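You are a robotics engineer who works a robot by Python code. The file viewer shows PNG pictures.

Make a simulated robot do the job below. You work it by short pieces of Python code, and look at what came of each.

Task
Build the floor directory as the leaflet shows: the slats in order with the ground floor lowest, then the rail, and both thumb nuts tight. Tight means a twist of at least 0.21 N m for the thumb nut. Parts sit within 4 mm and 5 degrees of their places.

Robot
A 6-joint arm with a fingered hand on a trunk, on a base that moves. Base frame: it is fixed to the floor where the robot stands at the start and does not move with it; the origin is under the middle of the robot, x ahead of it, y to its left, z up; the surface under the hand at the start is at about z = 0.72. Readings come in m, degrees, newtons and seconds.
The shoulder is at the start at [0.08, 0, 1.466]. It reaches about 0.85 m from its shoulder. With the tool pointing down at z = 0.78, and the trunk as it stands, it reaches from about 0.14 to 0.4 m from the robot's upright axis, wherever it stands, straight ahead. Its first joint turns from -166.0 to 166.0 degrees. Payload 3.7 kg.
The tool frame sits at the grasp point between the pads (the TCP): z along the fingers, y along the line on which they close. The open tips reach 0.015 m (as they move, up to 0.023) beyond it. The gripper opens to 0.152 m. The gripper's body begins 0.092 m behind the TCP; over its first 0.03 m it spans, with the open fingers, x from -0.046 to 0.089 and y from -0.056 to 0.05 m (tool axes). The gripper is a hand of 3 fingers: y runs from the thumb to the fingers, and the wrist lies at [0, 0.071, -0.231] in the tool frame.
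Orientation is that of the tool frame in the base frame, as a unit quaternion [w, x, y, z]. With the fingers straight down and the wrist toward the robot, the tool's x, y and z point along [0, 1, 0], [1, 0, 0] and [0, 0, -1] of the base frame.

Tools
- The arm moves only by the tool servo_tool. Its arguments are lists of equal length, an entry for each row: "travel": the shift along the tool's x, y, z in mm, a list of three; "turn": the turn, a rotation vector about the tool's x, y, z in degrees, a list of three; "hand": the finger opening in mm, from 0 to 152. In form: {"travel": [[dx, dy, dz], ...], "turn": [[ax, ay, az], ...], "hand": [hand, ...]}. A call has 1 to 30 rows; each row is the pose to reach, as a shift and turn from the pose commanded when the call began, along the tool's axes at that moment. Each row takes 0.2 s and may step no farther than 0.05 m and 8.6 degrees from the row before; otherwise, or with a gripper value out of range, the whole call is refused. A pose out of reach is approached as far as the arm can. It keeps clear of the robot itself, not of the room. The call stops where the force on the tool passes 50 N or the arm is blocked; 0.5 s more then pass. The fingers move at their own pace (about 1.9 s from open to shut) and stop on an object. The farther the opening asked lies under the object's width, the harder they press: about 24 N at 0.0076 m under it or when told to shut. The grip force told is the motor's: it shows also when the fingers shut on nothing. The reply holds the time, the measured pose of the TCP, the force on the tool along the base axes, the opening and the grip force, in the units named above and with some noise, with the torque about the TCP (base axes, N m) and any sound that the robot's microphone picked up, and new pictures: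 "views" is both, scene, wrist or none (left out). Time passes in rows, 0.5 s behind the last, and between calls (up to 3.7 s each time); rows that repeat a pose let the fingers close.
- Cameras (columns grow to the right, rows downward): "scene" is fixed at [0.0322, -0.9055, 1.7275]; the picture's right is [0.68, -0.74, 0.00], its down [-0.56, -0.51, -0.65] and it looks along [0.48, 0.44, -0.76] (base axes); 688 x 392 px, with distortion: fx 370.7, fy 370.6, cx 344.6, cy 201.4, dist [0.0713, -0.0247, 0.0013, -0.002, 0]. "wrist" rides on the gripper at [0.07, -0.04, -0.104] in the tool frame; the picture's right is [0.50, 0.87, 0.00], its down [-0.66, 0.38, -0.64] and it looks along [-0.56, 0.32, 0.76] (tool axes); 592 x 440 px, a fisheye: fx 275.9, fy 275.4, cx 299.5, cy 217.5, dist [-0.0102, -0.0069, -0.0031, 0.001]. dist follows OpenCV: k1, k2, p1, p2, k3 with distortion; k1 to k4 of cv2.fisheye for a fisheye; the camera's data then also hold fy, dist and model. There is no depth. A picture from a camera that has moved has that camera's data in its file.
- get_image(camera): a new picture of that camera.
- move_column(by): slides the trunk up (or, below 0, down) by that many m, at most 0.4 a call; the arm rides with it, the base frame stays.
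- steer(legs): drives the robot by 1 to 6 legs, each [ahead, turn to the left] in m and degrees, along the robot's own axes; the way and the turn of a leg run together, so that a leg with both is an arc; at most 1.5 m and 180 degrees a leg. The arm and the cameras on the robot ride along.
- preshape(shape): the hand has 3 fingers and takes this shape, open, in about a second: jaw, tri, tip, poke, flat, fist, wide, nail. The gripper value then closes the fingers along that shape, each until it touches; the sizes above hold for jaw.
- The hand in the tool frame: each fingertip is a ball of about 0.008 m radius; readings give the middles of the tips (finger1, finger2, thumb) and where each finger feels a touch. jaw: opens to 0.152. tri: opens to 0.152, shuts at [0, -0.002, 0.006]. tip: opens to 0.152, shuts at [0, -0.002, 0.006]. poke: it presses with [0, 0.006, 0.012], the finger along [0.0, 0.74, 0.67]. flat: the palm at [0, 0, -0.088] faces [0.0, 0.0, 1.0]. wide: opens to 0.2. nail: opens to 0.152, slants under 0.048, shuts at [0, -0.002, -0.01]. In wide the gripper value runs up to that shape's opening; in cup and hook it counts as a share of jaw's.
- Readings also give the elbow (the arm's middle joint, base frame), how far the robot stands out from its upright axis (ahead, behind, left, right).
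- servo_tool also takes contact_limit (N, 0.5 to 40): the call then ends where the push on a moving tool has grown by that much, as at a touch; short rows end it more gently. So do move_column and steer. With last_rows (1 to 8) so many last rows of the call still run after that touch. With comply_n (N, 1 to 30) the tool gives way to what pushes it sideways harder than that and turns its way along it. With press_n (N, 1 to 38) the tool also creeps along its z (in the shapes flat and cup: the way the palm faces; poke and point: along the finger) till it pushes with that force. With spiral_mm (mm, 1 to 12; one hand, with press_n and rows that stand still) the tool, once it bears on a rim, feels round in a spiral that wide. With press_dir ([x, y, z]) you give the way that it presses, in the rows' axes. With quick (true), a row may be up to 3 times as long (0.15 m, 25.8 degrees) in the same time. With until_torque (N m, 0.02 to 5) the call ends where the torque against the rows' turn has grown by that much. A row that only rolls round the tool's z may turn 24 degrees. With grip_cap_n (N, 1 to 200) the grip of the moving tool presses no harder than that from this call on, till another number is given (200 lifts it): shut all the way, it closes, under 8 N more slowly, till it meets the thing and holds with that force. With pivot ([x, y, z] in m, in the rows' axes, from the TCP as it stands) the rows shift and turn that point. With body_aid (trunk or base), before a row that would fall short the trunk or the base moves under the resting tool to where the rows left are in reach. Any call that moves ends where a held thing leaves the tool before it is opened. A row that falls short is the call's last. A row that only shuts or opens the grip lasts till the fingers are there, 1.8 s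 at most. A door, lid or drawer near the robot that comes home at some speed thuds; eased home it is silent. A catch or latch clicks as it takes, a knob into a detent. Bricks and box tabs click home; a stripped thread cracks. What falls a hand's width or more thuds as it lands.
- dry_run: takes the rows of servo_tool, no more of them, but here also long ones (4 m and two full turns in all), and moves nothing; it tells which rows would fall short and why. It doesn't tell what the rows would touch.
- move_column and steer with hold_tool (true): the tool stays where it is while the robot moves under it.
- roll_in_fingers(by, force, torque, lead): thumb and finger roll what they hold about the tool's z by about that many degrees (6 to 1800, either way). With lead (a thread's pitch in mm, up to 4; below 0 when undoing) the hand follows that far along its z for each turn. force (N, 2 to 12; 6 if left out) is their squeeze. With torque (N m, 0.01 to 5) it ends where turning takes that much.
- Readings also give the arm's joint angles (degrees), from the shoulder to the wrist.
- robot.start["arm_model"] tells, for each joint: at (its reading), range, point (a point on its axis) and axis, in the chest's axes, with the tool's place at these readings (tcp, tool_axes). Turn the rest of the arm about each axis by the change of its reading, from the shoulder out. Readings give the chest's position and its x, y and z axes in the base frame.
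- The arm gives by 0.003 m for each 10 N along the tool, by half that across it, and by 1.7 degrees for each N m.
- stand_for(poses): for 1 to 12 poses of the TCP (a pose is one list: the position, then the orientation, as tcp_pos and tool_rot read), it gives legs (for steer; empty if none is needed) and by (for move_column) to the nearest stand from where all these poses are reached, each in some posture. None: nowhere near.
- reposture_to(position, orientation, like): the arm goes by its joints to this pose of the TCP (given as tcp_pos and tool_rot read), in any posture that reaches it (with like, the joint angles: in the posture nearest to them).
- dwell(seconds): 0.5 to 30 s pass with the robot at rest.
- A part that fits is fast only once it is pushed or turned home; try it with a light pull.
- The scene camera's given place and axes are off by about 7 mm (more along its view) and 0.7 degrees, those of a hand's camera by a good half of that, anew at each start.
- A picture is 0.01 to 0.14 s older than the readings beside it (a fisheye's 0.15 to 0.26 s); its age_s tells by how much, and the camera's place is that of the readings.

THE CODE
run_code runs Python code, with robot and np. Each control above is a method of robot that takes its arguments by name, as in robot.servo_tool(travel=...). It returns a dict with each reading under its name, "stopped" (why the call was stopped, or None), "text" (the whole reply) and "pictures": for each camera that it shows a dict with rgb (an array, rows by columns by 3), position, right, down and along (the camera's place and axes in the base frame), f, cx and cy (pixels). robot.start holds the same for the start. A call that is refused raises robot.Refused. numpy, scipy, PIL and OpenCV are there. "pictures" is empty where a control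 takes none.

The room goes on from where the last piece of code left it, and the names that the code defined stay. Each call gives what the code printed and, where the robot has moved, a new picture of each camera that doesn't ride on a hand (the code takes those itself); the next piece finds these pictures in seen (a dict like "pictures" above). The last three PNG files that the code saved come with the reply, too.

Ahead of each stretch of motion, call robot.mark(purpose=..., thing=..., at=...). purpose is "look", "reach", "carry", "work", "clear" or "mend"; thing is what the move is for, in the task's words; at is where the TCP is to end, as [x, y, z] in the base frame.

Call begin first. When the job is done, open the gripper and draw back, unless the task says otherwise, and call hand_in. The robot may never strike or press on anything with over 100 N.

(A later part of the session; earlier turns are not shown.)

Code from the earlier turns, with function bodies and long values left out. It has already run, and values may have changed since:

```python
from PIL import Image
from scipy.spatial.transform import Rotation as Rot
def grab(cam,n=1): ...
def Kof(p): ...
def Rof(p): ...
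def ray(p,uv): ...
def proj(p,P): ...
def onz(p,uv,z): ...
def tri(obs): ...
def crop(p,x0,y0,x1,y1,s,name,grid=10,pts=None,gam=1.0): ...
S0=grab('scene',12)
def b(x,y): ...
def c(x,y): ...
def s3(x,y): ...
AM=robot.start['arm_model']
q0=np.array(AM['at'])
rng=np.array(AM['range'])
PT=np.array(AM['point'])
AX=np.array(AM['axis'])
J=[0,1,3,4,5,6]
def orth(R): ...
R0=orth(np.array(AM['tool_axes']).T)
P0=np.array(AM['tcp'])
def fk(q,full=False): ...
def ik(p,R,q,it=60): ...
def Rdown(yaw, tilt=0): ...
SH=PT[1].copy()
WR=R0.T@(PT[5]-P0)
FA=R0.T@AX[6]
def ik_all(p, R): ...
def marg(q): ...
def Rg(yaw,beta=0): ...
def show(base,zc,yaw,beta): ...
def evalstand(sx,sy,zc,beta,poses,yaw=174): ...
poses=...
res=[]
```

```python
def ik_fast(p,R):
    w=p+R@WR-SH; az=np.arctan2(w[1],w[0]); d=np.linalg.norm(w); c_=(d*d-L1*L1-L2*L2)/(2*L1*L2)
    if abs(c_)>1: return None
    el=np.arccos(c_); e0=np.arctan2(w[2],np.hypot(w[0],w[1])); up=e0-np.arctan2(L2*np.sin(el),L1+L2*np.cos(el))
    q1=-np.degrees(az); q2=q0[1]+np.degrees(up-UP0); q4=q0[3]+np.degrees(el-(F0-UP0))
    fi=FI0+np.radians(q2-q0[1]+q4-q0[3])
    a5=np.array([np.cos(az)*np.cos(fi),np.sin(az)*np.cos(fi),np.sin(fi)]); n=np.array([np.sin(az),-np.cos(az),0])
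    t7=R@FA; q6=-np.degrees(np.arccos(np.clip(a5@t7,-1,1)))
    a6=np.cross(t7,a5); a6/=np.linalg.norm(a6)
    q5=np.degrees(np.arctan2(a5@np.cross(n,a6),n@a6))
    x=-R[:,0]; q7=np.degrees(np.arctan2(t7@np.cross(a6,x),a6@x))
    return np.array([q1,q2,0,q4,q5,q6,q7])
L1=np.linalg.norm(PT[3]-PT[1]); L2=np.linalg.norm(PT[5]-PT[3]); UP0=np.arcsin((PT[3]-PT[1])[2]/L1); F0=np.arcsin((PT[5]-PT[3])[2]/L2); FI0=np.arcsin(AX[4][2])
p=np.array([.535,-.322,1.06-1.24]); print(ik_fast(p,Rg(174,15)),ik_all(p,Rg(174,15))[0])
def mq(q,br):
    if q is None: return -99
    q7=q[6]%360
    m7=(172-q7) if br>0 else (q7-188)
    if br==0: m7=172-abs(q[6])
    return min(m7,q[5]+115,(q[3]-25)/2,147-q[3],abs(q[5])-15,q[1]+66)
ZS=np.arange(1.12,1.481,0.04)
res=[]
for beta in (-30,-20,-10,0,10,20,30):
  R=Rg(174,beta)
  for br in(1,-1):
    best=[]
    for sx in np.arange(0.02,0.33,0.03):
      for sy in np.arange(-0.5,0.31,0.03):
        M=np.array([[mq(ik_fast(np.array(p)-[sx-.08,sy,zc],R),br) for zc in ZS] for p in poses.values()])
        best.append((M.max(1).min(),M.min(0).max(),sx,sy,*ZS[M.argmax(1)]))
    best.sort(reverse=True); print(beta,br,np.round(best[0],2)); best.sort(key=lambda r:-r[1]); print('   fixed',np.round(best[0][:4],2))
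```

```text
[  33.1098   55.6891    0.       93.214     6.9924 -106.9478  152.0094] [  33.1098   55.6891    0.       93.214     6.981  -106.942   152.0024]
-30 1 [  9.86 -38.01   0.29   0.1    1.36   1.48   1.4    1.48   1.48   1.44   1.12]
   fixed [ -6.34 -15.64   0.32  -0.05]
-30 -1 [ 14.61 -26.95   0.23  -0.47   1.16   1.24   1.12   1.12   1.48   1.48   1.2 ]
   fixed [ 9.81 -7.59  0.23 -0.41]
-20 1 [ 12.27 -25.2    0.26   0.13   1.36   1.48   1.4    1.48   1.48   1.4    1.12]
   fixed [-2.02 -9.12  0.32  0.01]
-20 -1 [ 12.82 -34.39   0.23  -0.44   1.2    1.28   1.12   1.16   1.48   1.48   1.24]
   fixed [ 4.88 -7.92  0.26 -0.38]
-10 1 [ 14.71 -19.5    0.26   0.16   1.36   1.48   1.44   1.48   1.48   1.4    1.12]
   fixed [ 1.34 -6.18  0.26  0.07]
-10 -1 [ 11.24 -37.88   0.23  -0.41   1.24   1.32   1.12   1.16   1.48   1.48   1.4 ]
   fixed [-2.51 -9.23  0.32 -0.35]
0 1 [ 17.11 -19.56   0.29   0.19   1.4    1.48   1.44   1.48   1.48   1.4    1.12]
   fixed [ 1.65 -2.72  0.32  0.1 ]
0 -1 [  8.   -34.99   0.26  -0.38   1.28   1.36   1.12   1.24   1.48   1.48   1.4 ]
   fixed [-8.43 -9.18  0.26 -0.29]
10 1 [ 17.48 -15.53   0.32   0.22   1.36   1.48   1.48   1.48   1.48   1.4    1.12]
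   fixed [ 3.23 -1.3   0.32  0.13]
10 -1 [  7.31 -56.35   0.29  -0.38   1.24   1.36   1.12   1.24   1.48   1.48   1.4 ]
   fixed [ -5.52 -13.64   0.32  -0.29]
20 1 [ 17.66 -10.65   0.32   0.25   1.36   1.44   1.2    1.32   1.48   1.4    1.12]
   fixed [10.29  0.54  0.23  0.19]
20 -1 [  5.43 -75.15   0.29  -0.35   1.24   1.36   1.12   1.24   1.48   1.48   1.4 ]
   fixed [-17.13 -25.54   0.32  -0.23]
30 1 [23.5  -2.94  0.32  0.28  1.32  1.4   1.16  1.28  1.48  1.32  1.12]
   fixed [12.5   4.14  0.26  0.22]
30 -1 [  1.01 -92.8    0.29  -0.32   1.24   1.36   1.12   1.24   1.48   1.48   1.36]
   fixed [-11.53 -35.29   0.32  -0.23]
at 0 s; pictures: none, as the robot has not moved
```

```python
def height(p,uvb,uvt,zb):
    B=onz(p,uvb,zb)[0]; zs=np.linspace(zb,zb+.4,801); e=[np.linalg.norm(proj(p,[B[0],B[1],z])[0]-uvt) for z in zs]; return B,zs[np.argmin(e)],min(e)
print(height(S0,(345.8,251.4),(345.3,194.7),.732))
print(height(S0,(351,247.5),(351,191),.732))
print(height(S0,(337.7,245),(336.3,188.5),.732))
crop(S0,330,175,360,205,24,'a.png',grid=5,gam=.8);crop(S0,268,125,298,155,24,'b.png',grid=5,gam=.8)
poses={'purple':[.472,.047,.76],'pur_up':[.472,.047,1.04],'orange':[.724,.02,.835],'or_up':[.724,0.02,1.04],'mid':[.56,-.1,1.04],'top':[.535,-.322,1.04],'bot':[.535,-.322,.755]}
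def show2(sx,sy,dz,yaw,beta):
    print('stand',sx,sy,dz,yaw,beta)
    for k,p in poses.items():
        zc=min(p[2]+dz,1.475); ch=np.array([sx-.08,sy,zc]); q=ik_fast(np.array(p)-ch,Rg(yaw,beta))
        print('  ',k,round(zc,2),None if q is None else (q.round(0),(fk(q,True)[2][3]+ch).round(2)))
show2(.24,-.36,.36,174,0); show2(.2,.14,.42,174,0); show2(.17,.13,.42,174,0);show2(.25,-.40,.42,174,0)
```

```text
(array([ 0.5111, -0.4709,  0.732 ]), np.float64(1.002), np.float64(0.7955706910382697))
(array([ 0.5332, -0.4732,  0.732 ]), np.float64(1.0), np.float64(1.3569802979044612))
(array([ 0.5114, -0.4354,  0.732 ]), np.float64(0.9995), np.float64(0.061704157915367534))
stand 0.24 -0.36 0.36 174 0
   purple 1.12 (array([ -69.,   34.,    0.,   95.,  -41., -110., -126.]), array([ 0.32, -0.16,  0.86]))
   pur_up 1.4 (array([ -69.,   34.,    0.,   95.,  -41., -110., -126.]), array([ 0.32, -0.16,  1.14]))
   orange 1.19 (array([ -43.,   57.,    0.,   47.,  -30.,  -77., -131.]), array([ 0.46, -0.15,  1.04]))
   or_up 1.4 (array([ -43.,   57.,    0.,   47.,  -30.,  -77., -131.]), array([ 0.46, -0.15,  1.24]))
   mid 1.4 (array([ -47.,   23.,    0.,  115.,  -33., -108., -146.]), array([ 0.35, -0.24,  1.1 ]))
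   top 1.4 (array([ -11.,    5.,    0.,  144.,  -12., -110., -171.]), array([ 0.3 , -0.35,  1.06]))
   bot 1.11 (array([ -11.,    5.,    0.,  144.,  -12., -110., -171.]), array([ 0.3 , -0.35,  0.78]))
stand 0.2 0.14 0.42 174 0
   purple 1.18 (array([ 23.,  -5.,   0., 138.,  11., -94., 168.]), array([0.2 , 0.14, 0.84]))
   pur_up 1.46 (array([ 23.,  -5.,   0., 138.,  11., -94., 168.]), array([0.2 , 0.14, 1.12]))
   orange 1.25 (array([ 14.,  33.,   0.,  82.,   5., -75., 173.]), array([0.41, 0.09, 0.99]))
   or_up 1.46 (array([ 14.,  33.,   0.,  82.,   5., -75., 173.]), array([0.41, 0.09, 1.19]))
   mid 1.46 (array([ 39.,  18.,   0., 108.,  20., -90., 154.]), array([0.31, 0.05, 1.15]))
   top 1.46 (array([ 60.,  44.,   0.,  60.,  32., -80., 127.]), array([ 0.33, -0.09,  1.24]))
   bot 1.18 (array([ 60.,  44.,   0.,  60.,  32., -80., 127.]), array([ 0.33, -0.09,  0.96]))
stand 0.17 0.13 0.42 174 0
   purple 1.18 (array([ 18.,  -1.,   0., 134.,   8., -93., 171.]), array([0.2 , 0.12, 0.84]))
   pur_up 1.46 (array([ 18.,  -1.,   0., 134.,   8., -93., 171.]), array([0.2 , 0.12, 1.12]))
   orange 1.25 (array([ 12.,  38.,   0.,  73.,   4., -71., 174.]), array([0.4 , 0.08, 1.01]))
   or_up 1.46 (array([ 12.,  38.,   0.,  73.,   4., -71., 174.]), array([0.4 , 0.08, 1.21]))
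   mid 1.46 (array([ 35.,  21.,   0., 103.,  18., -88., 156.]), array([0.3 , 0.04, 1.15]))
   top 1.46 (array([ 56.,  46.,   0.,  56.,  31., -76., 129.]), array([ 0.32, -0.1 ,  1.25]))
   bot 1.18 (array([ 56.,  46.,   0.,  56.,  31., -76., 129.]), array([ 0.32, -0.1 ,  0.96]))
stand 0.25 -0.4 0.42 174 0
   purple 1.18 (array([ -72.,   35.,    0.,   78.,  -40., -100., -114.]), array([ 0.32, -0.19,  0.92]))
   pur_up 1.46 (array([ -72.,   35.,    0.,   78.,  -40., -100., -114.]), array([ 0.32, -0.19,  1.2 ]))
   orange 1.25 None
   or_up 1.46 None
   mid 1.46 (array([ -52.,   21.,    0.,  103.,  -33.,  -98., -135.]), array([ 0.34, -0.28,  1.15]))
   top 1.46 (array([ -22.,   -3.,    0.,  136.,  -18.,  -96., -160.]), array([ 0.26, -0.39,  1.12]))
   bot 1.18 (array([ -22.,   -3.,    0.,  136.,  -18.,  -96., -160.]), array([ 0.26, -0.39,  0.83]))
at 0 s; pictures: a.png, b.png
```

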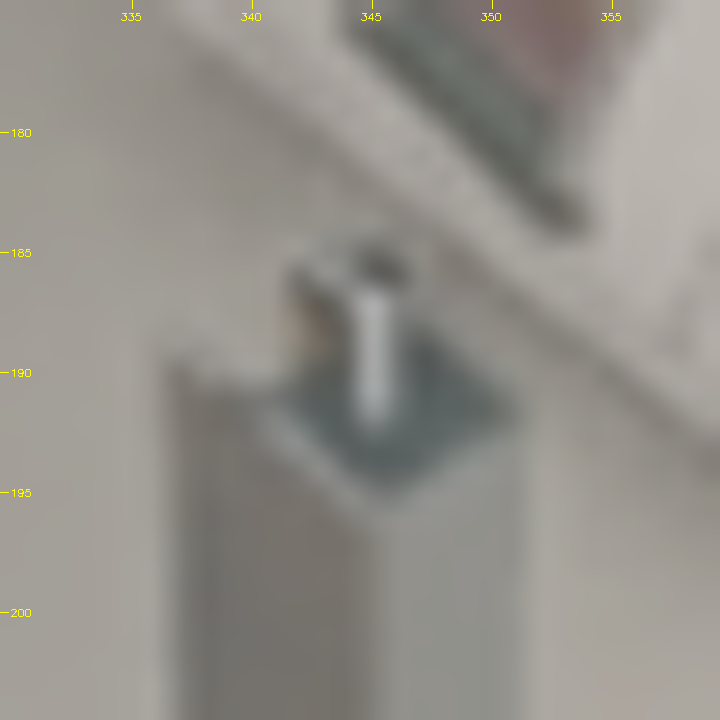

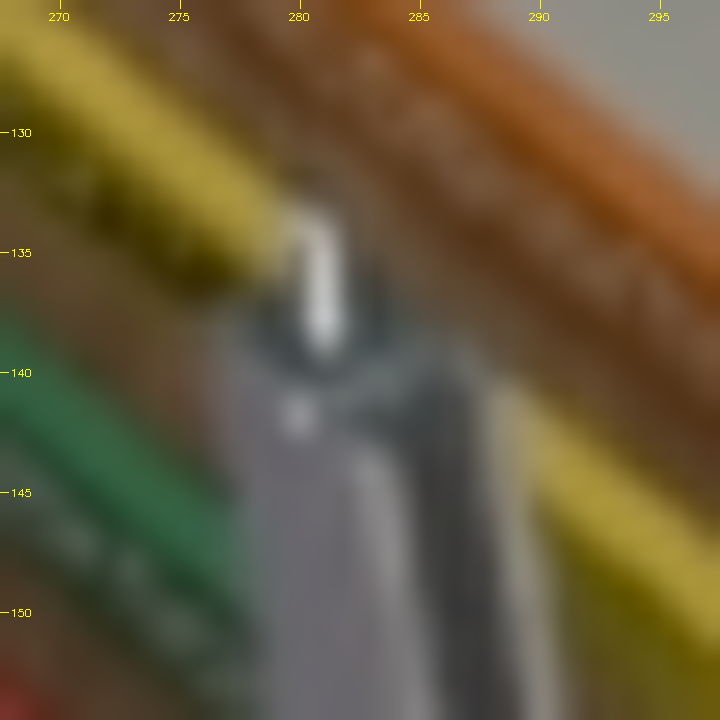

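```python
for k,uv in dict(leg=s3(752,806),leg2=s3(712,765),leg3=s3(465,464),legBR=s3(1428,1066)).items(): print(k,onz(S0,uv,0.0))
for z in (0.15,.2,.25,.3): print(z,onz(S0,[s3(570,842),s3(720,1000),s3(285,1110),s3(660,880)],z)[:,:2].ravel())
poses={'purple':[.472,.047,.76],'blue':[.514,.043,.773],'green':[.64,.03,.81],'orange':[.724,.02,.835],'top':[.535,-.322,1.04],'bot':[.535,-.322,.755]}
def show3(base,zr,zt,zb,yaw=174,beta=0):
    print('base',base,zr,zt,zb,beta); Rb=Rot.from_euler('z',base[2],degrees=True).as_matrix()
    for k,p in poses.items():
        zc={'top':zt,'bot':zb}.get(k,zr); ch=np.array([base[0],base[1],zc]); q=ik_fast(Rb.T@(np.array(p)-ch),Rb.T@Rg(yaw,beta))
        print('  ',k,round(zc,2),None if q is None else (q.round(0),(Rb@fk(q,True)[2][3]+ch).round(2)))
show3((.134,.134,45),1.25,1.4,1.13)
show3((.134,.134,45),1.33,1.4,1.17,174,10)
show3((.134,.134,45),1.33,1.33,1.25,174,20)
show3((.134,.16,45),1.27,1.27,1.27,174,30)
```

```text
leg [[0.446  0.1515 0.    ]]
leg2 [[0.4504 0.2725 0.    ]]
leg3 [[0.5685 1.3296 0.    ]]
legBR [[ 0.8564 -0.945   0.    ]]
0.15 [ 0.1825  0.2172  0.1866 -0.1579 -0.274   0.1459  0.2372  0.0599]
0.2 [ 0.1777  0.1817  0.1817 -0.1816 -0.2643  0.1125  0.2307  0.0293]
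0.25 [ 0.1729  0.1461  0.1768 -0.2053 -0.2546  0.0792  0.2242 -0.0013]
0.3 [ 0.1682  0.1105  0.1719 -0.229  -0.2449  0.0459  0.2177 -0.0319]
base (0.134, 0.134, 45) 1.25 1.4 1.13 0
   purple 1.25 (array([ 78.,  -6.,   0., 122.,  17., -80., 156.]), array([0.19, 0.19, 0.91]))
   blue 1.25 (array([ 74.,   1.,   0., 117.,  15., -81., 160.]), array([0.23, 0.17, 0.91]))
   green 1.25 (array([ 67.,  22.,   0.,  96.,  10., -80., 166.]), array([0.34, 0.13, 0.95]))
   orange 1.25 (array([ 64.,  37.,   0.,  75.,   9., -73., 167.]), array([0.41, 0.11, 1.  ]))
   top 1.4 (array([107.,  59.,   0.,  42.,  33., -78., 124.]), array([ 0.34, -0.08,  1.25]))
   bot 1.13 (array([107.,  59.,   0.,  39.,  33., -75., 122.]), array([ 0.34, -0.08,  0.98]))
base (0.134, 0.134, 45) 1.33 1.4 1.17 10
   purple 1.33 (array([ 69., -11.,   0., 108.,   5., -57., 157.]), array([0.16, 0.2 , 0.99]))
   blue 1.33 (array([ 66.,  -4.,   0., 104.,   3., -59., 161.]), array([0.2 , 0.19, 0.99]))
   green 1.33 (array([ 61.,  18.,   0.,  85.,  -1., -61., 166.]), array([0.32, 0.15, 1.02]))
   orange 1.33 (array([ 60.,  34.,   0.,  63.,  -2., -56., 168.]), array([0.4 , 0.13, 1.07]))
   top 1.4 (array([104.,  50.,   0.,  60.,  26., -79., 125.]), array([ 0.34, -0.05,  1.21]))
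   bot 1.17 (array([104.,  48.,   0.,  52.,  28., -70., 121.]), array([ 0.33, -0.05,  0.97]))
base (0.134, 0.134, 45) 1.33 1.33 1.25 20
   purple 1.33 (array([ 60., -12.,   0., 107., -12., -52., 168.]), array([0.15, 0.2 , 0.99]))
   blue 1.33 (array([ 58.,  -5.,   0., 103., -12., -56., 168.]), array([0.19, 0.19, 0.99]))
   green 1.33 (array([ 56.,  17.,   0.,  84., -14., -59., 170.]), array([0.32, 0.17, 1.01]))
   orange 1.33 (array([ 55.,  33.,   0.,  62., -15., -54., 173.]), array([0.4 , 0.15, 1.06]))
   top 1.33 (array([101.,  49.,   0.,  77.,  19., -86., 128.]), array([ 0.34, -0.04,  1.13]))
   bot 1.25 (array([101.,  41.,   0.,  47.,  25., -50., 113.]), array([ 0.33, -0.02,  1.02]))
base (0.134, 0.16, 45) 1.27 1.27 1.27 30
   purple 1.27 (array([ 57., -12.,   0., 116., -21., -60., 166.]), array([0.16, 0.22, 0.93]))
   blue 1.27 (array([ 56.,  -4.,   0., 112., -21., -64., 166.]), array([0.2 , 0.21, 0.93]))
   green 1.27 (array([ 54.,  18.,   0.,  92., -22., -66., 166.]), array([0.33, 0.19, 0.96]))
   orange 1.27 (array([ 54.,  34.,   0.,  70., -24., -61., 169.]), array([0.41, 0.18, 1.01]))
   top 1.27 (array([100.,  52.,   0.,  81.,  14., -86., 124.]), array([ 0.35, -0.02,  1.09]))
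   bot 1.27 (array([100.,  42.,   0.,  36.,  25., -34., 104.]), array([0.34, 0.01, 1.04]))
at 0 s; pictures: none, as the robot has not moved
```

```python
crop(S0,80,265,270,392,6,'a.png',gam=.7)
poses={'purple':[.472,.047,.76],'pur_up':[.472,.03,.84],'orange':[.724,.02,.835],'or_up':[.72,0.02,.90],'mid':[.52,-.2,0.98],'top':[.535,-.322,1.035],'bot':[.535,-.322,.755]}
for beta in (0,5,10,15):
  R=Rg(174,beta)
  for sxm in (0.18,0.2,0.22):
    best=[]
    for sy in np.arange(0.1,0.24,0.005):
      for zc in np.arange(1.12,1.4,0.01):
        M=[mq(ik_fast(np.array(p)-[sxm-.08,sy,zc],R),1) for p in poses.values()]
        best.append((min(M),sxm,sy,zc,*M))
    best.sort(reverse=True); print(beta,np.round(best[0],3))
```

```text
0 [ 0.187  0.18   0.17   1.2    8.81   5.539  1.414  0.237  0.187 14.577  2.2  ]
0 [ 0.45   0.2    0.165  1.23  11.512  8.083  1.728  0.45   0.714 12.456  3.302]
0 [ 0.958  0.22   0.165  1.25  15.1    7.736  2.483  1.056  0.958 11.257  3.308]
5 [ 2.37   0.18   0.18   1.21  10.588  9.02   3.005  2.654  2.37  16.093  4.058]
5 [ 2.758  0.2    0.175  1.24  12.574  8.855  3.144  2.758  3.205 14.415  4.683]
5 [ 3.323  0.22   0.175  1.26  15.715  8.647  3.814  3.323  3.68  13.466  4.532]
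10 [ 4.43   0.18   0.195  1.21  12.546  9.221  4.835  5.28   4.43  18.307  5.032]
10 [ 4.81   0.2    0.19   1.24  13.898  9.103  4.81   5.281  5.415 16.777  5.557]
10 [ 5.396  0.22   0.19   1.26  16.589  8.904  5.396  5.799  6.025 15.936  5.407]
15 [ 6.035  0.18   0.205  1.21  13.461  9.239  6.035  7.357  6.402 19.889  7.251]
15 [ 6.531  0.2    0.205  1.23  15.067  8.306  6.531  7.836  6.727 18.596  7.797]
15 [ 7.025  0.22   0.205  1.25  17.225  7.985  7.025  8.304  7.391 17.782  7.778]
at 0 s; pictures: a.png
```

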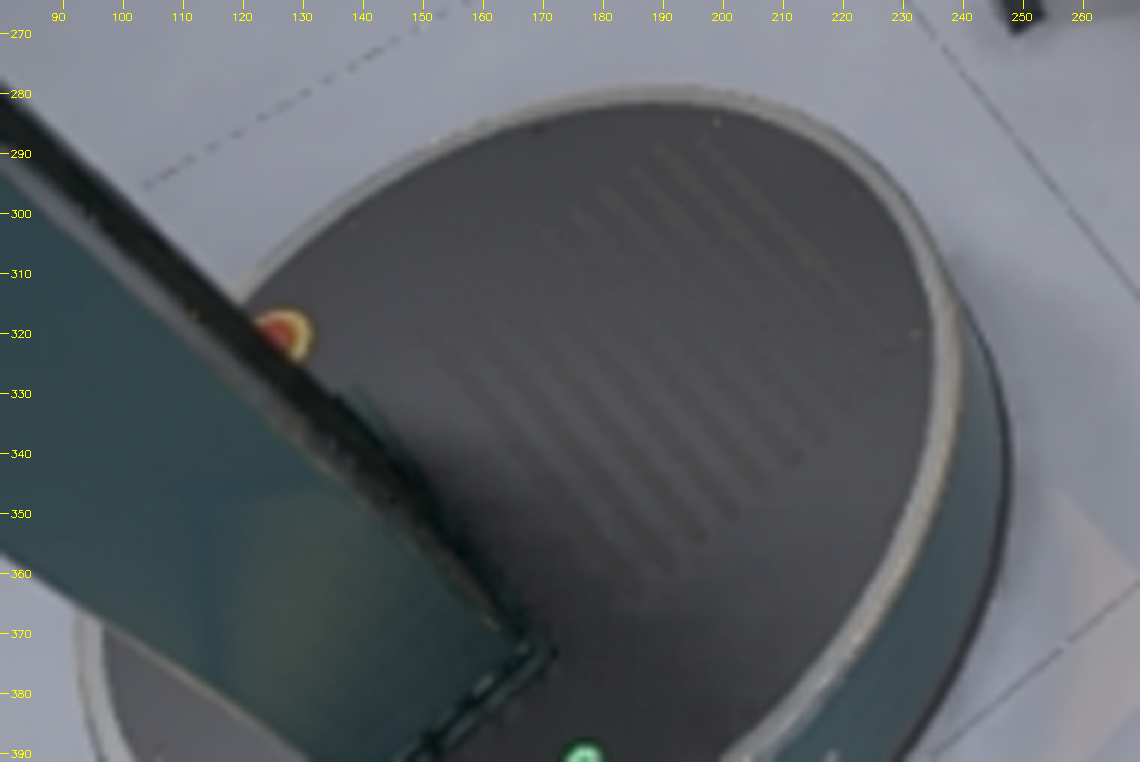

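```python
def cc(x,y): return (80+x/6-.5,265+y/6-.5)
rim=[cc(*t) for t in [(430,140),(660,85),(880,170),(960,330),(900,570),(745,760),(245,285),(75,640)]]
for z in (.1,.15,.18,.2,.25):
    P=onz(S0,rim,z)[:,:2]; A=np.c_[2*P,np.ones(len(P))]; s=np.linalg.lstsq(A,(P**2).sum(1),rcond=None)[0]; print(z,s[:2],np.sqrt(s[2]+s[:2]@s[:2]), np.hypot(*onz(S0,[cc(1012,440),cc(960,680)],z-.12)[:,:2].T))
def quat(R): x,y,z,w=Rot.from_matrix(R).as_quat(); return [float(w),float(x),float(y),float(z)]
def RofQ(q): return Rot.from_quat([q[1],q[2],q[3],q[0]]).as_matrix()
# equivalent poses in the present stand
def equiv(p,R,base,zc):
    Rb=Rot.from_euler('z',base[2],degrees=True).as_matrix()
    return Rb.T@(np.array(p)-[base[0],base[1],zc])+[0,0,1.465],Rb.T@R
for k,p in poses.items():
    pe,Re=equiv(p,Rg(174,10),(.125,.135,40),1.23)
    print(k,pe,ik_fast(pe-[0,0,1.465],Re).round(0))
    r=robot.stand_for(poses=[list(map(float,pe))+quat(Re)]); print('   ',{a:b_ for a,b_ in r.items() if a not in('pictures',)})
```

```text
0.1 [-0.0229  0.0674] 0.2888758560584368 [0.2502 0.2525]
0.15 [-0.0212  0.0375] 0.2800010217709271 [0.2579 0.27  ]
0.18 [-0.0202  0.0195] 0.27467612119842144 [0.2633 0.2807]
0.2 [-0.0195  0.0076] 0.27112618748341777 [0.2673 0.2878]
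0.25 [-0.0178 -0.0223] 0.2622513531959082 [0.2782 0.3058]
purple [ 0.2093 -0.2905  0.995 ] [ 63.  -7.   0. 127.   3. -79. 160.]
    {'stopped': None, 'text': 'legs: []\nby: 0.0', 'legs': [], 'by': 0.0}
pur_up [ 0.1983 -0.3035  1.075 ] [ 66.   2.   0. 137.   6. -99. 159.]
    {'stopped': None, 'text': 'legs: []\nby: 0.0', 'legs': [], 'by': 0.0}
orange [ 0.3849 -0.4731  1.07  ] [ 54.  37.   0.  78.  -2. -75. 168.]
    {'stopped': None, 'text': 'legs: [[0.0, -90.0], [0.075, 0.0], [0.0, 90.0]]\nby: 0.0', 'legs': [[0.0, -90.0], [0.075, 0.0], [0.0, 90.0]], 'by': 0.0}
or_up [ 0.3819 -0.4706  1.135 ] [ 54.  41.   0.  86.  -2. -86. 167.]
    {'stopped': None, 'text': 'legs: []\nby: -0.1', 'legs': [], 'by': -0.1}
mid [ 0.0873 -0.5105  1.215 ] [  92.   43.    0.  104.   23. -110.  146.]
    {'stopped': None, 'text': 'legs: []\nby: 0.0', 'legs': [], 'by': 0.0}
top [ 0.0203 -0.6136  1.27  ] [ 98.  64.   0.  68.  26. -98. 135.]
    {'stopped': None, 'text': 'legs: [[0.0, -90.0], [0.075, 0.0], [0.0, 90.0]]\nby: 0.0', 'legs': [[0.0, -90.0], [0.075, 0.0], [0.0, 90.0]], 'by': 0.0}
bot [ 0.0203 -0.6136  0.99  ] [ 98.  49.   0.  37.  31. -57. 114.]
    {'stopped': None, 'text': 'legs: [[0.0, -90.0], [0.15, 0.0], [0.0, 90.0]]\nby: 0.0', 'legs': [[0.0, -90.0], [0.15, 0.0], [0.0, 90.0]], 'by': 0.0}
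at 0 s; pictures: scene
```

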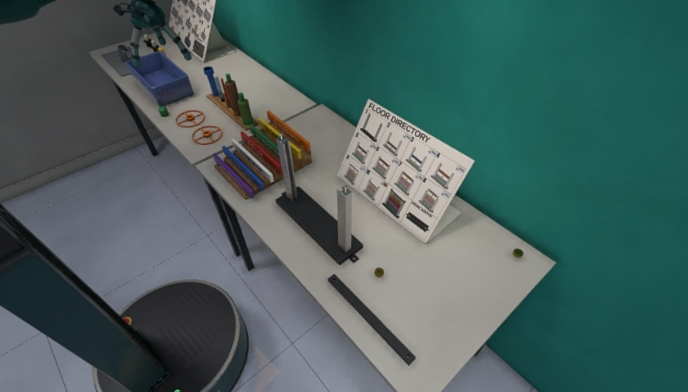

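```python
def rel(p0,R0_,p,R):
    return (R0_.T@(np.array(p)-p0)*1000).round(2).tolist(), np.degrees(Rot.from_matrix(R0_.T@R).as_rotvec()).round(3).tolist()
pc=np.array([0.5053,0.3239,1.1185]); Rc=Rdown(0)
def dry(ps,p0=None,Rr=None,hand=30):
    p0=pc if p0 is None else p0; Rr=Rc if Rr is None else Rr
    T=[rel(p0,Rr,*x) for x in ps]
    r=robot.dry_run(travel=[t[0] for t in T],turn=[t[1] for t in T],hand=[hand]*len(T)); return r
for k,p in poses.items():
    pe,Re=equiv(p,Rg(174,10),(.125,.135,40),1.23)
    print(k,dry([(pe,Re)])['text'])
```

```text
purple would fall short: row 1 (row 1: joint 3, 5 at its end (1 is at the shoulder); short by 0.691 m and 134.0 degrees; another posture of the arm reaches the last pose; with body_aid the robot looks for a place from which the rows are in reach)
fingertips at the last pose, as now bent (base frame): [[0.128, -0.311, 1.002], [0.231, -0.211, 0.977], [0.267, -0.352, 0.989]]
pur_up would fall short: row 1 (row 1: joint 3, 5 at its end (1 is at the shoulder); short by 0.698 m and 134.0 degrees; another posture of the arm reaches the last pose; with body_aid the robot looks for a place from which the rows are in reach)
fingertips at the last pose, as now bent (base frame): [[0.117, -0.324, 1.082], [0.22, -0.224, 1.057], [0.256, -0.365, 1.069]]
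orange would fall short: row 1 (row 1: joint 3, 5 at its end (1 is at the shoulder); short by 0.804 m and 133.0 degrees; another posture of the arm reaches the last pose; with body_aid the robot looks for a place from which the rows are in reach)
fingertips at the last pose, as now bent (base frame): [[0.303, -0.494, 1.077], [0.407, -0.394, 1.052], [0.443, -0.534, 1.064]]
or_up would fall short: row 1 (row 1: joint 3, 5 at its end (1 is at the shoulder); short by 0.801 m and 133.0 degrees; another posture of the arm reaches the last pose; with body_aid the robot looks for a place from which the rows are in reach)
fingertips at the last pose, as now bent (base frame): [[0.301, -0.491, 1.142], [0.404, -0.391, 1.117], [0.44, -0.532, 1.129]]
mid would fall short: row 1 (row 1: joint 3, 5 at its end (1 is at the shoulder); short by 0.937 m and 134.0 degrees; another posture of the arm reaches the last pose; with body_aid the robot looks for a place from which the rows are in reach)
fingertips at the last pose, as now bent (base frame): [[0.006, -0.531, 1.223], [0.109, -0.431, 1.197], [0.145, -0.572, 1.21]]
top would fall short: row 1 (row 1: joint 3, 5 at its end (1 is at the shoulder); short by 1.065 m and 134.0 degrees; another posture of the arm reaches the last pose; with body_aid the robot looks for a place from which the rows are in reach)
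fingertips at the last pose, as now bent (base frame): [[-0.061, -0.634, 1.278], [0.042, -0.534, 1.252], [0.078, -0.675, 1.265]]
bot would fall short: row 1 (row 1: joint 3, 5 at its end (1 is at the shoulder); short by 1.061 m and 134.0 degrees; another posture of the arm reaches the last pose; with body_aid the robot looks for a place from which the rows are in reach)
fingertips at the last pose, as now bent (base frame): [[-0.061, -0.634, 0.998], [0.042, -0.534, 0.972], [0.078, -0.675, 0.985]]
at 0 s; pictures: scene
```

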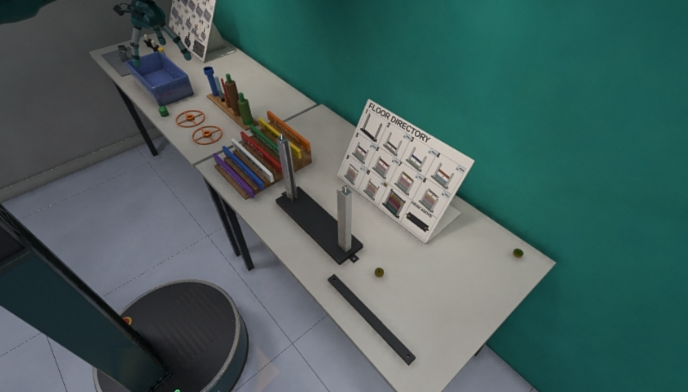

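```python
def grab(cam,n=1):
    ps=[robot.get_image(camera=cam)['pictures'][cam] for i in range(n)]
    p=dict(ps[-1]); f=np.mean([q['rgb'].astype(np.float32) for q in ps],0); p['f32']=f; p['rgb']=np.clip(f+.5,0,255).astype(np.uint8)
    P=np.array([q['position'] for q in ps]); Rs=np.array([Rof(q) for q in ps]); R=orth(Rs.mean(0))
    p['position']=P.mean(0); p['right'],p['down'],p['along']=R; p['sd']=(P.std(0),Rs.std(0).max()); return p
W0=grab('wrist',10); print(W0['position'],W0['sd'],Rof(W0))
w=robot.start['pictures']['wrist']; Rt=RofQ(robot.start['tool_rot']); print(Rt.T@(w['position']-robot.start['tcp_pos']), Rof(w)@Rt)
print(robot.get_image(camera='wrist'))
BETA=12
pA=np.array([.64,.03,1.16]); RA=Rg(-160,BETA)
for base in [(0,0,0),(0,0,65),(.05,.075,52),(.11,.141,39)]:
    pe,Re=equiv(pA,RA,base,1.465); print(base,ik_fast(pe-[0,0,1.465],Re).round(0))
qA=ik_fast(pA-[0,0,1.465],RA)
for s in np.linspace(0,1,9):
    p,R=fk(q0*(1-s)+qA*s); print(p+[0,0,1.465],R[:,2])
for k,p in poses.items():
    pe,Re=equiv(p,Rg(174,BETA),(.11,.141,39),1.21); print(k,ik_fast(pe-[0,0,1.465],Re).round(0))
```

```text
[0.4664 0.3927 1.2215] (array([0., 0., 0.]), np.float64(1.1102230246251565e-16)) [[ 0.8657  0.5005 -0.0023]
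 [ 0.3844 -0.6618  0.6436]
 [ 0.3206 -0.5581 -0.7654]]
[ 0.0686 -0.0397 -0.102 ] [[ 0.5005  0.8657 -0.0001]
 [-0.6618  0.3826 -0.6447]
 [-0.5581  0.3228  0.7645]]
{'stopped': None, 'text': 'taken', 'taken': '', 'pictures': {'wrist': {'position': array([0.4664, 0.3927, 1.2215]), 'right': array([ 0.8657,  0.5005, -0.0023]), 'down': array([ 0.3844, -0.6618,  0.6436]), 'along': array([ 0.3206, -0.5581, -0.7654]), 'f': 275.9, 'cx': 299.5, 'cy': 217.5, 'fy': 275.4, 'dist': array([-0.0102, -0.0069, -0.0031,  0.001 ]), 'model': 'fisheye', 'age_s': 0.214, 'rgb': array([[[0, 0, 0],
        [1, 1, 1],
        [0, 0, 0],
        ...,
        [0, 0, 0],
        [0, 0, 0],
        [0, 0, 1]],

       [[0, 0, 0],
        [0, 0, 0],
        [0, 0, 0],
        ...,
        [1, 0, 0],
        [0, 0, 0],
        [0, 0, 0]],

       [[1, 1, 1],
        [1, 1, 1],
        [1, 0, 0],
        ...,
        [0, 0, 0],
        [0, 0, 0],
        [1, 0, 0]],

       ...,

       [[1, 0, 0],
        [1, 1, 0],
        [0, 0, 0],
        ...,
        [0, 0, 0],
        [0, 0, 1],
        [0, 0, 1]],

       [[1, 0, 0],
        [0, 0, 0],
        [1, 1, 0],
        ...,
        [0, 1, 0],
        [0, 1, 1],
        [0, 0, 0]],

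       [[2, 0, 1],
        [2, 0, 1],
        [2, 1, 2],
        ...,
        [0, 1, 0],
        [0, 0, 1],
        [0, 0, 1]]], shape=(440, 592, 3), dtype=uint8)}}}
(0, 0, 0) [ -6.  43.   0.  88.  -0. -89. 162.]
(0, 0, 65) [ 67.  50.   0.  73.   6. -82. 155.]
(0.05, 0.075, 52) [ 63.  41.   0.  92.  11. -93. 150.]
(0.11, 0.141, 39) [  59.   34.    0.  108.   17. -103.  145.]
[0.5053 0.3239 1.1175] [-0.0013 -0.0006 -1.    ]
[0.5606 0.2836 1.1127] [ 0.1298 -0.1394 -0.9817]
[0.6021 0.2385 1.1149] [ 0.1937 -0.2764 -0.9413]
[0.6292 0.1923 1.1209] [ 0.1934 -0.3891 -0.9007]
[0.6434 0.1486 1.128 ] [ 0.1463 -0.4574 -0.8771]
[0.648  0.11   1.1348] [ 0.0805 -0.4688 -0.8796]
[0.6467 0.0778 1.1414] [ 0.0283 -0.4212 -0.9065]
[0.6432 0.0516 1.1489] [ 0.0187 -0.3238 -0.9459]
[0.64   0.0301 1.16  ] [ 0.071  -0.1952 -0.9782]
purple [ 60.  -3.   0. 128.   1. -83. 161.]
pur_up [  63.    7.    0.  137.    3. -102.  159.]
orange [ 52.  41.   0.  75.  -4. -75. 168.]
or_up [ 53.  45.   0.  82.  -4. -86. 167.]
mid [  89.   47.    0.  102.   21. -110.  146.]
top [ 96.  67.   0.  65.  24. -96. 135.]
bot [ 96.  50.   0.  39.  28. -57. 116.]
at 0 s; pictures: none, as the robot has not moved
```

```python
LOG=[]
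def rep(r,tag=''):
    LOG.append((tag,{k:v for k,v in r.items() if k!='pictures'}))
    print(tag,'| stop:',r.get('stopped'),'| t',r.get('clock'),'tcp',r.get('tcp_pos'),'q',r.get('tool_rot'),'F',r.get('ft_force'),'M',r.get('moment'),'w',r.get('gripper_width'),'g',r.get('finger_force'),'J',r.get('joint angles'))
    return r
robot.mark(purpose='reach',thing='green ground floor slat',at=pA.tolist())
r=robot.reposture_to(position=pA.tolist(),orientation=quat(RA),like=qA.round(1).tolist())
print(r['text'])
WA=grab('wrist',6); rA=r
print(WA['position'],Rof(WA))
def save(p,name='w.png',s=2): Image.fromarray(p['rgb']).resize((p['rgb'].shape[1]*s,p['rgb'].shape[0]*s),Image.LANCZOS).save(name)
save(WA)
```

```text
clock: 3.1
tcp_pos: [0.64, 0.0309, 1.161]
tool_rot: [0.06, 0.813, -0.572, 0.086]
ft_force: [0.0, 0.4, 0.1]
moment: [0.0, 0.01, 0.04]
gripper_width: 0.1521
finger_force: 0.1
shape: jaw
fingertips: [[0.0731, 0.0429, 0.0064], [-0.0722, 0.0416, 0.0058], [0.0005, -0.0843, 0.0067]]
joint angles: [-6.1, 43.4, 0.0, 87.7, -0.1, -89.7, 161.9]
elbow: [0.3386, 0.0307, 1.2377]
trunk travel left (down, up): [-0.826, 0.014]
robot x, y, heading: [-0.001, -0.0025, 0.1]
stands out: [0.732, 0.268, 0.304, 0.304]
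chest position: [-0.0008, -0.0004, 1.4646]
chest axes: [[1.0, 0.0, -0.0001], [0.0, 1.0, -0.0001], [0.0001, 0.0001, 1.0]]
[ 0.6952 -0.0004  1.2782] [[-0.6495 -0.7533  0.1034]
 [-0.6236  0.6056  0.4942]
 [-0.4349  0.2565 -0.8631]]
at 3 s; pictures: scene, w.png
```

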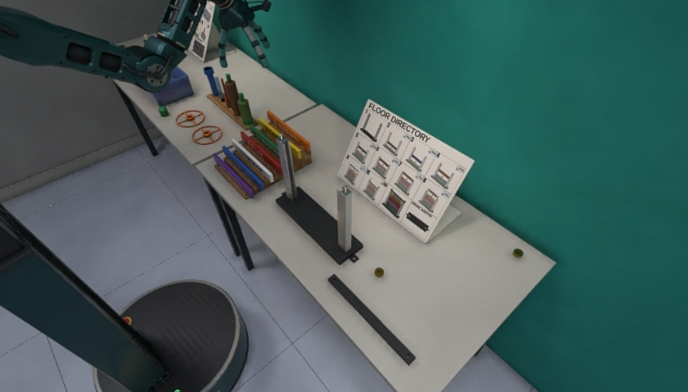

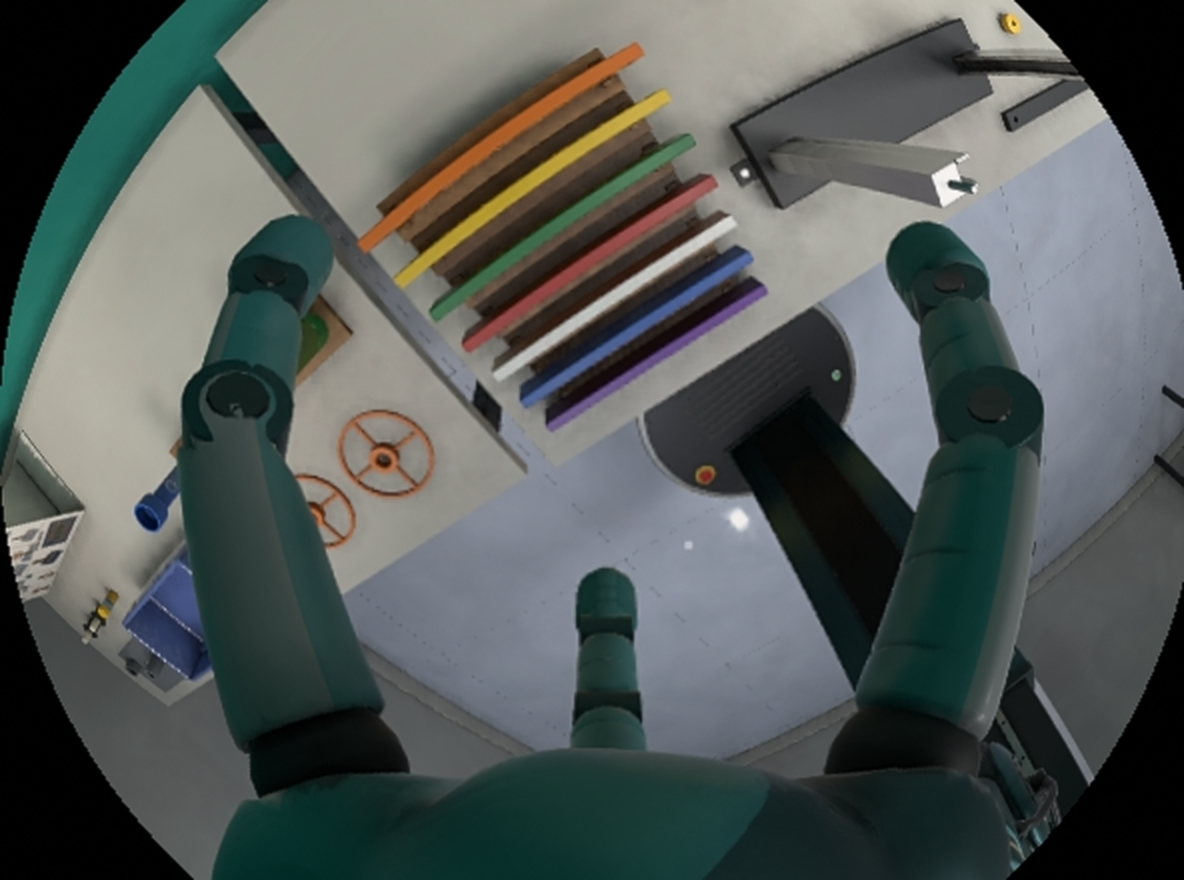

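```python
robot.mark(purpose='reach',thing='green ground floor slat',at=pA.tolist())
r=robot.steer(legs=[[0,65],[0.18,-26]],hold_tool=True)
print(r['text'])
WB=grab('wrist',6); rB=r; print(WB['position'],Rof(WB))
save(WB)
```

```text
clock: 16.9
tcp_pos: [0.6405, 0.0308, 1.1599]
tool_rot: [0.06, 0.813, -0.572, 0.088]
ft_force: [-0.5, -0.2, -1.0]
moment: [-0.01, 0.02, -0.01]
gripper_width: 0.1521
finger_force: 0.0
shape: jaw
fingertips: [[0.0731, 0.0429, 0.0064], [-0.0722, 0.0416, 0.0058], [0.0005, -0.0843, 0.0067]]
joint angles: [58.2, 33.7, 0.0, 108.5, 17.0, -102.9, 145.9]
elbow: [0.3773, 0.1149, 1.1991]
trunk travel left (down, up): [-0.825, 0.015]
robot x, y, heading: [0.1104, 0.1406, 38.3]
stands out: [0.439, 0.268, 0.304, 0.495]
chest position: [0.1119, 0.1395, 1.4637]
chest axes: [[0.7833, 0.6217, -0.0002], [-0.6217, 0.7833, 0.0002], [0.0003, 0.0, 1.0]]
[0.6942 0.0001 1.2746] [[-0.6497 -0.7532  0.1031]
 [-0.6252  0.6065  0.4913]
 [-0.4325  0.2547 -0.8649]]
at 17 s; pictures: scene, w.png
```

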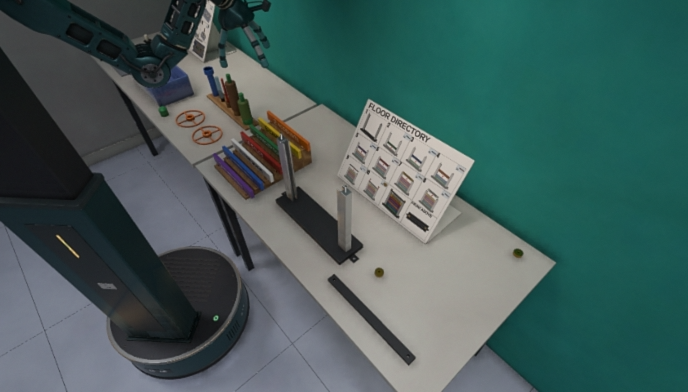

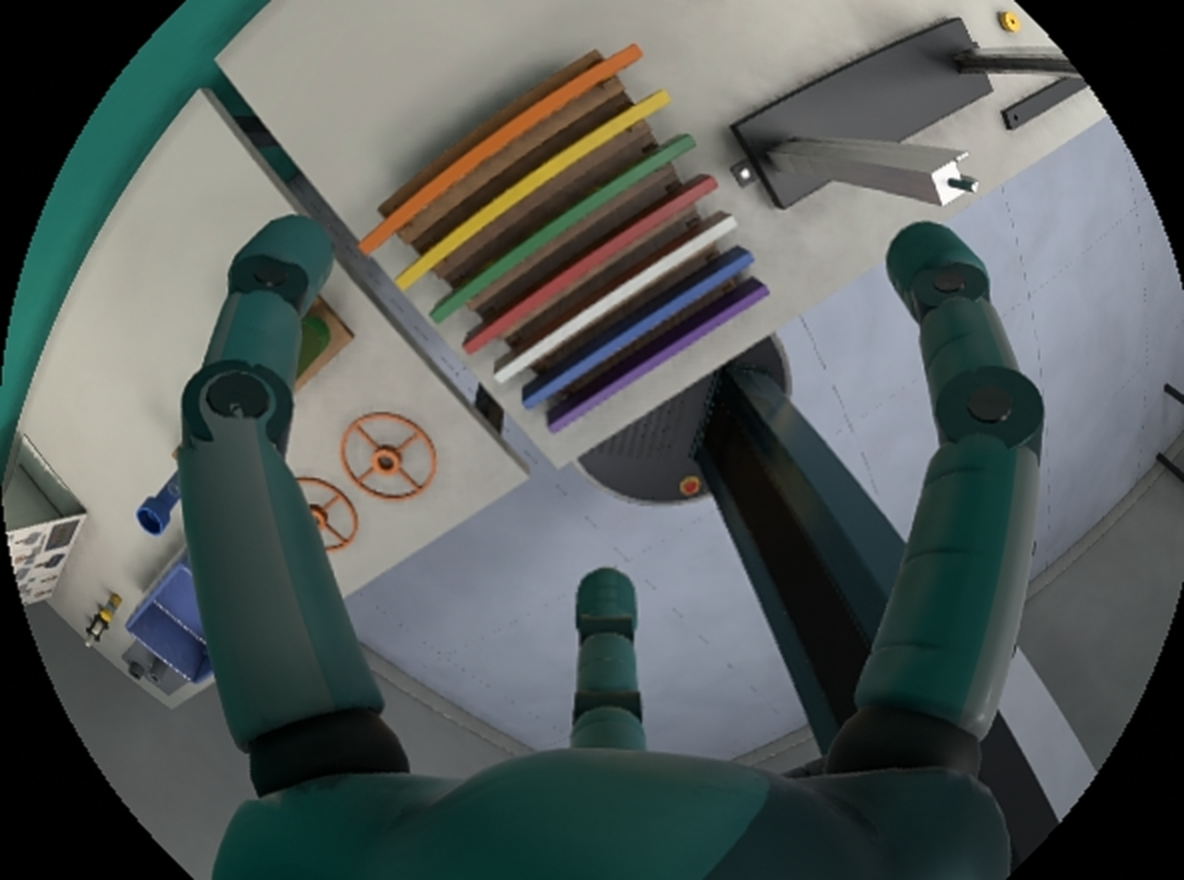

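```python
crop(WA,170,10,400,225,5,'a.png',gam=.8)
crop(WA,355,0,555,115,7,'b.png',gam=.8)
```

```text
at 17 s; pictures: a.png, b.png
```

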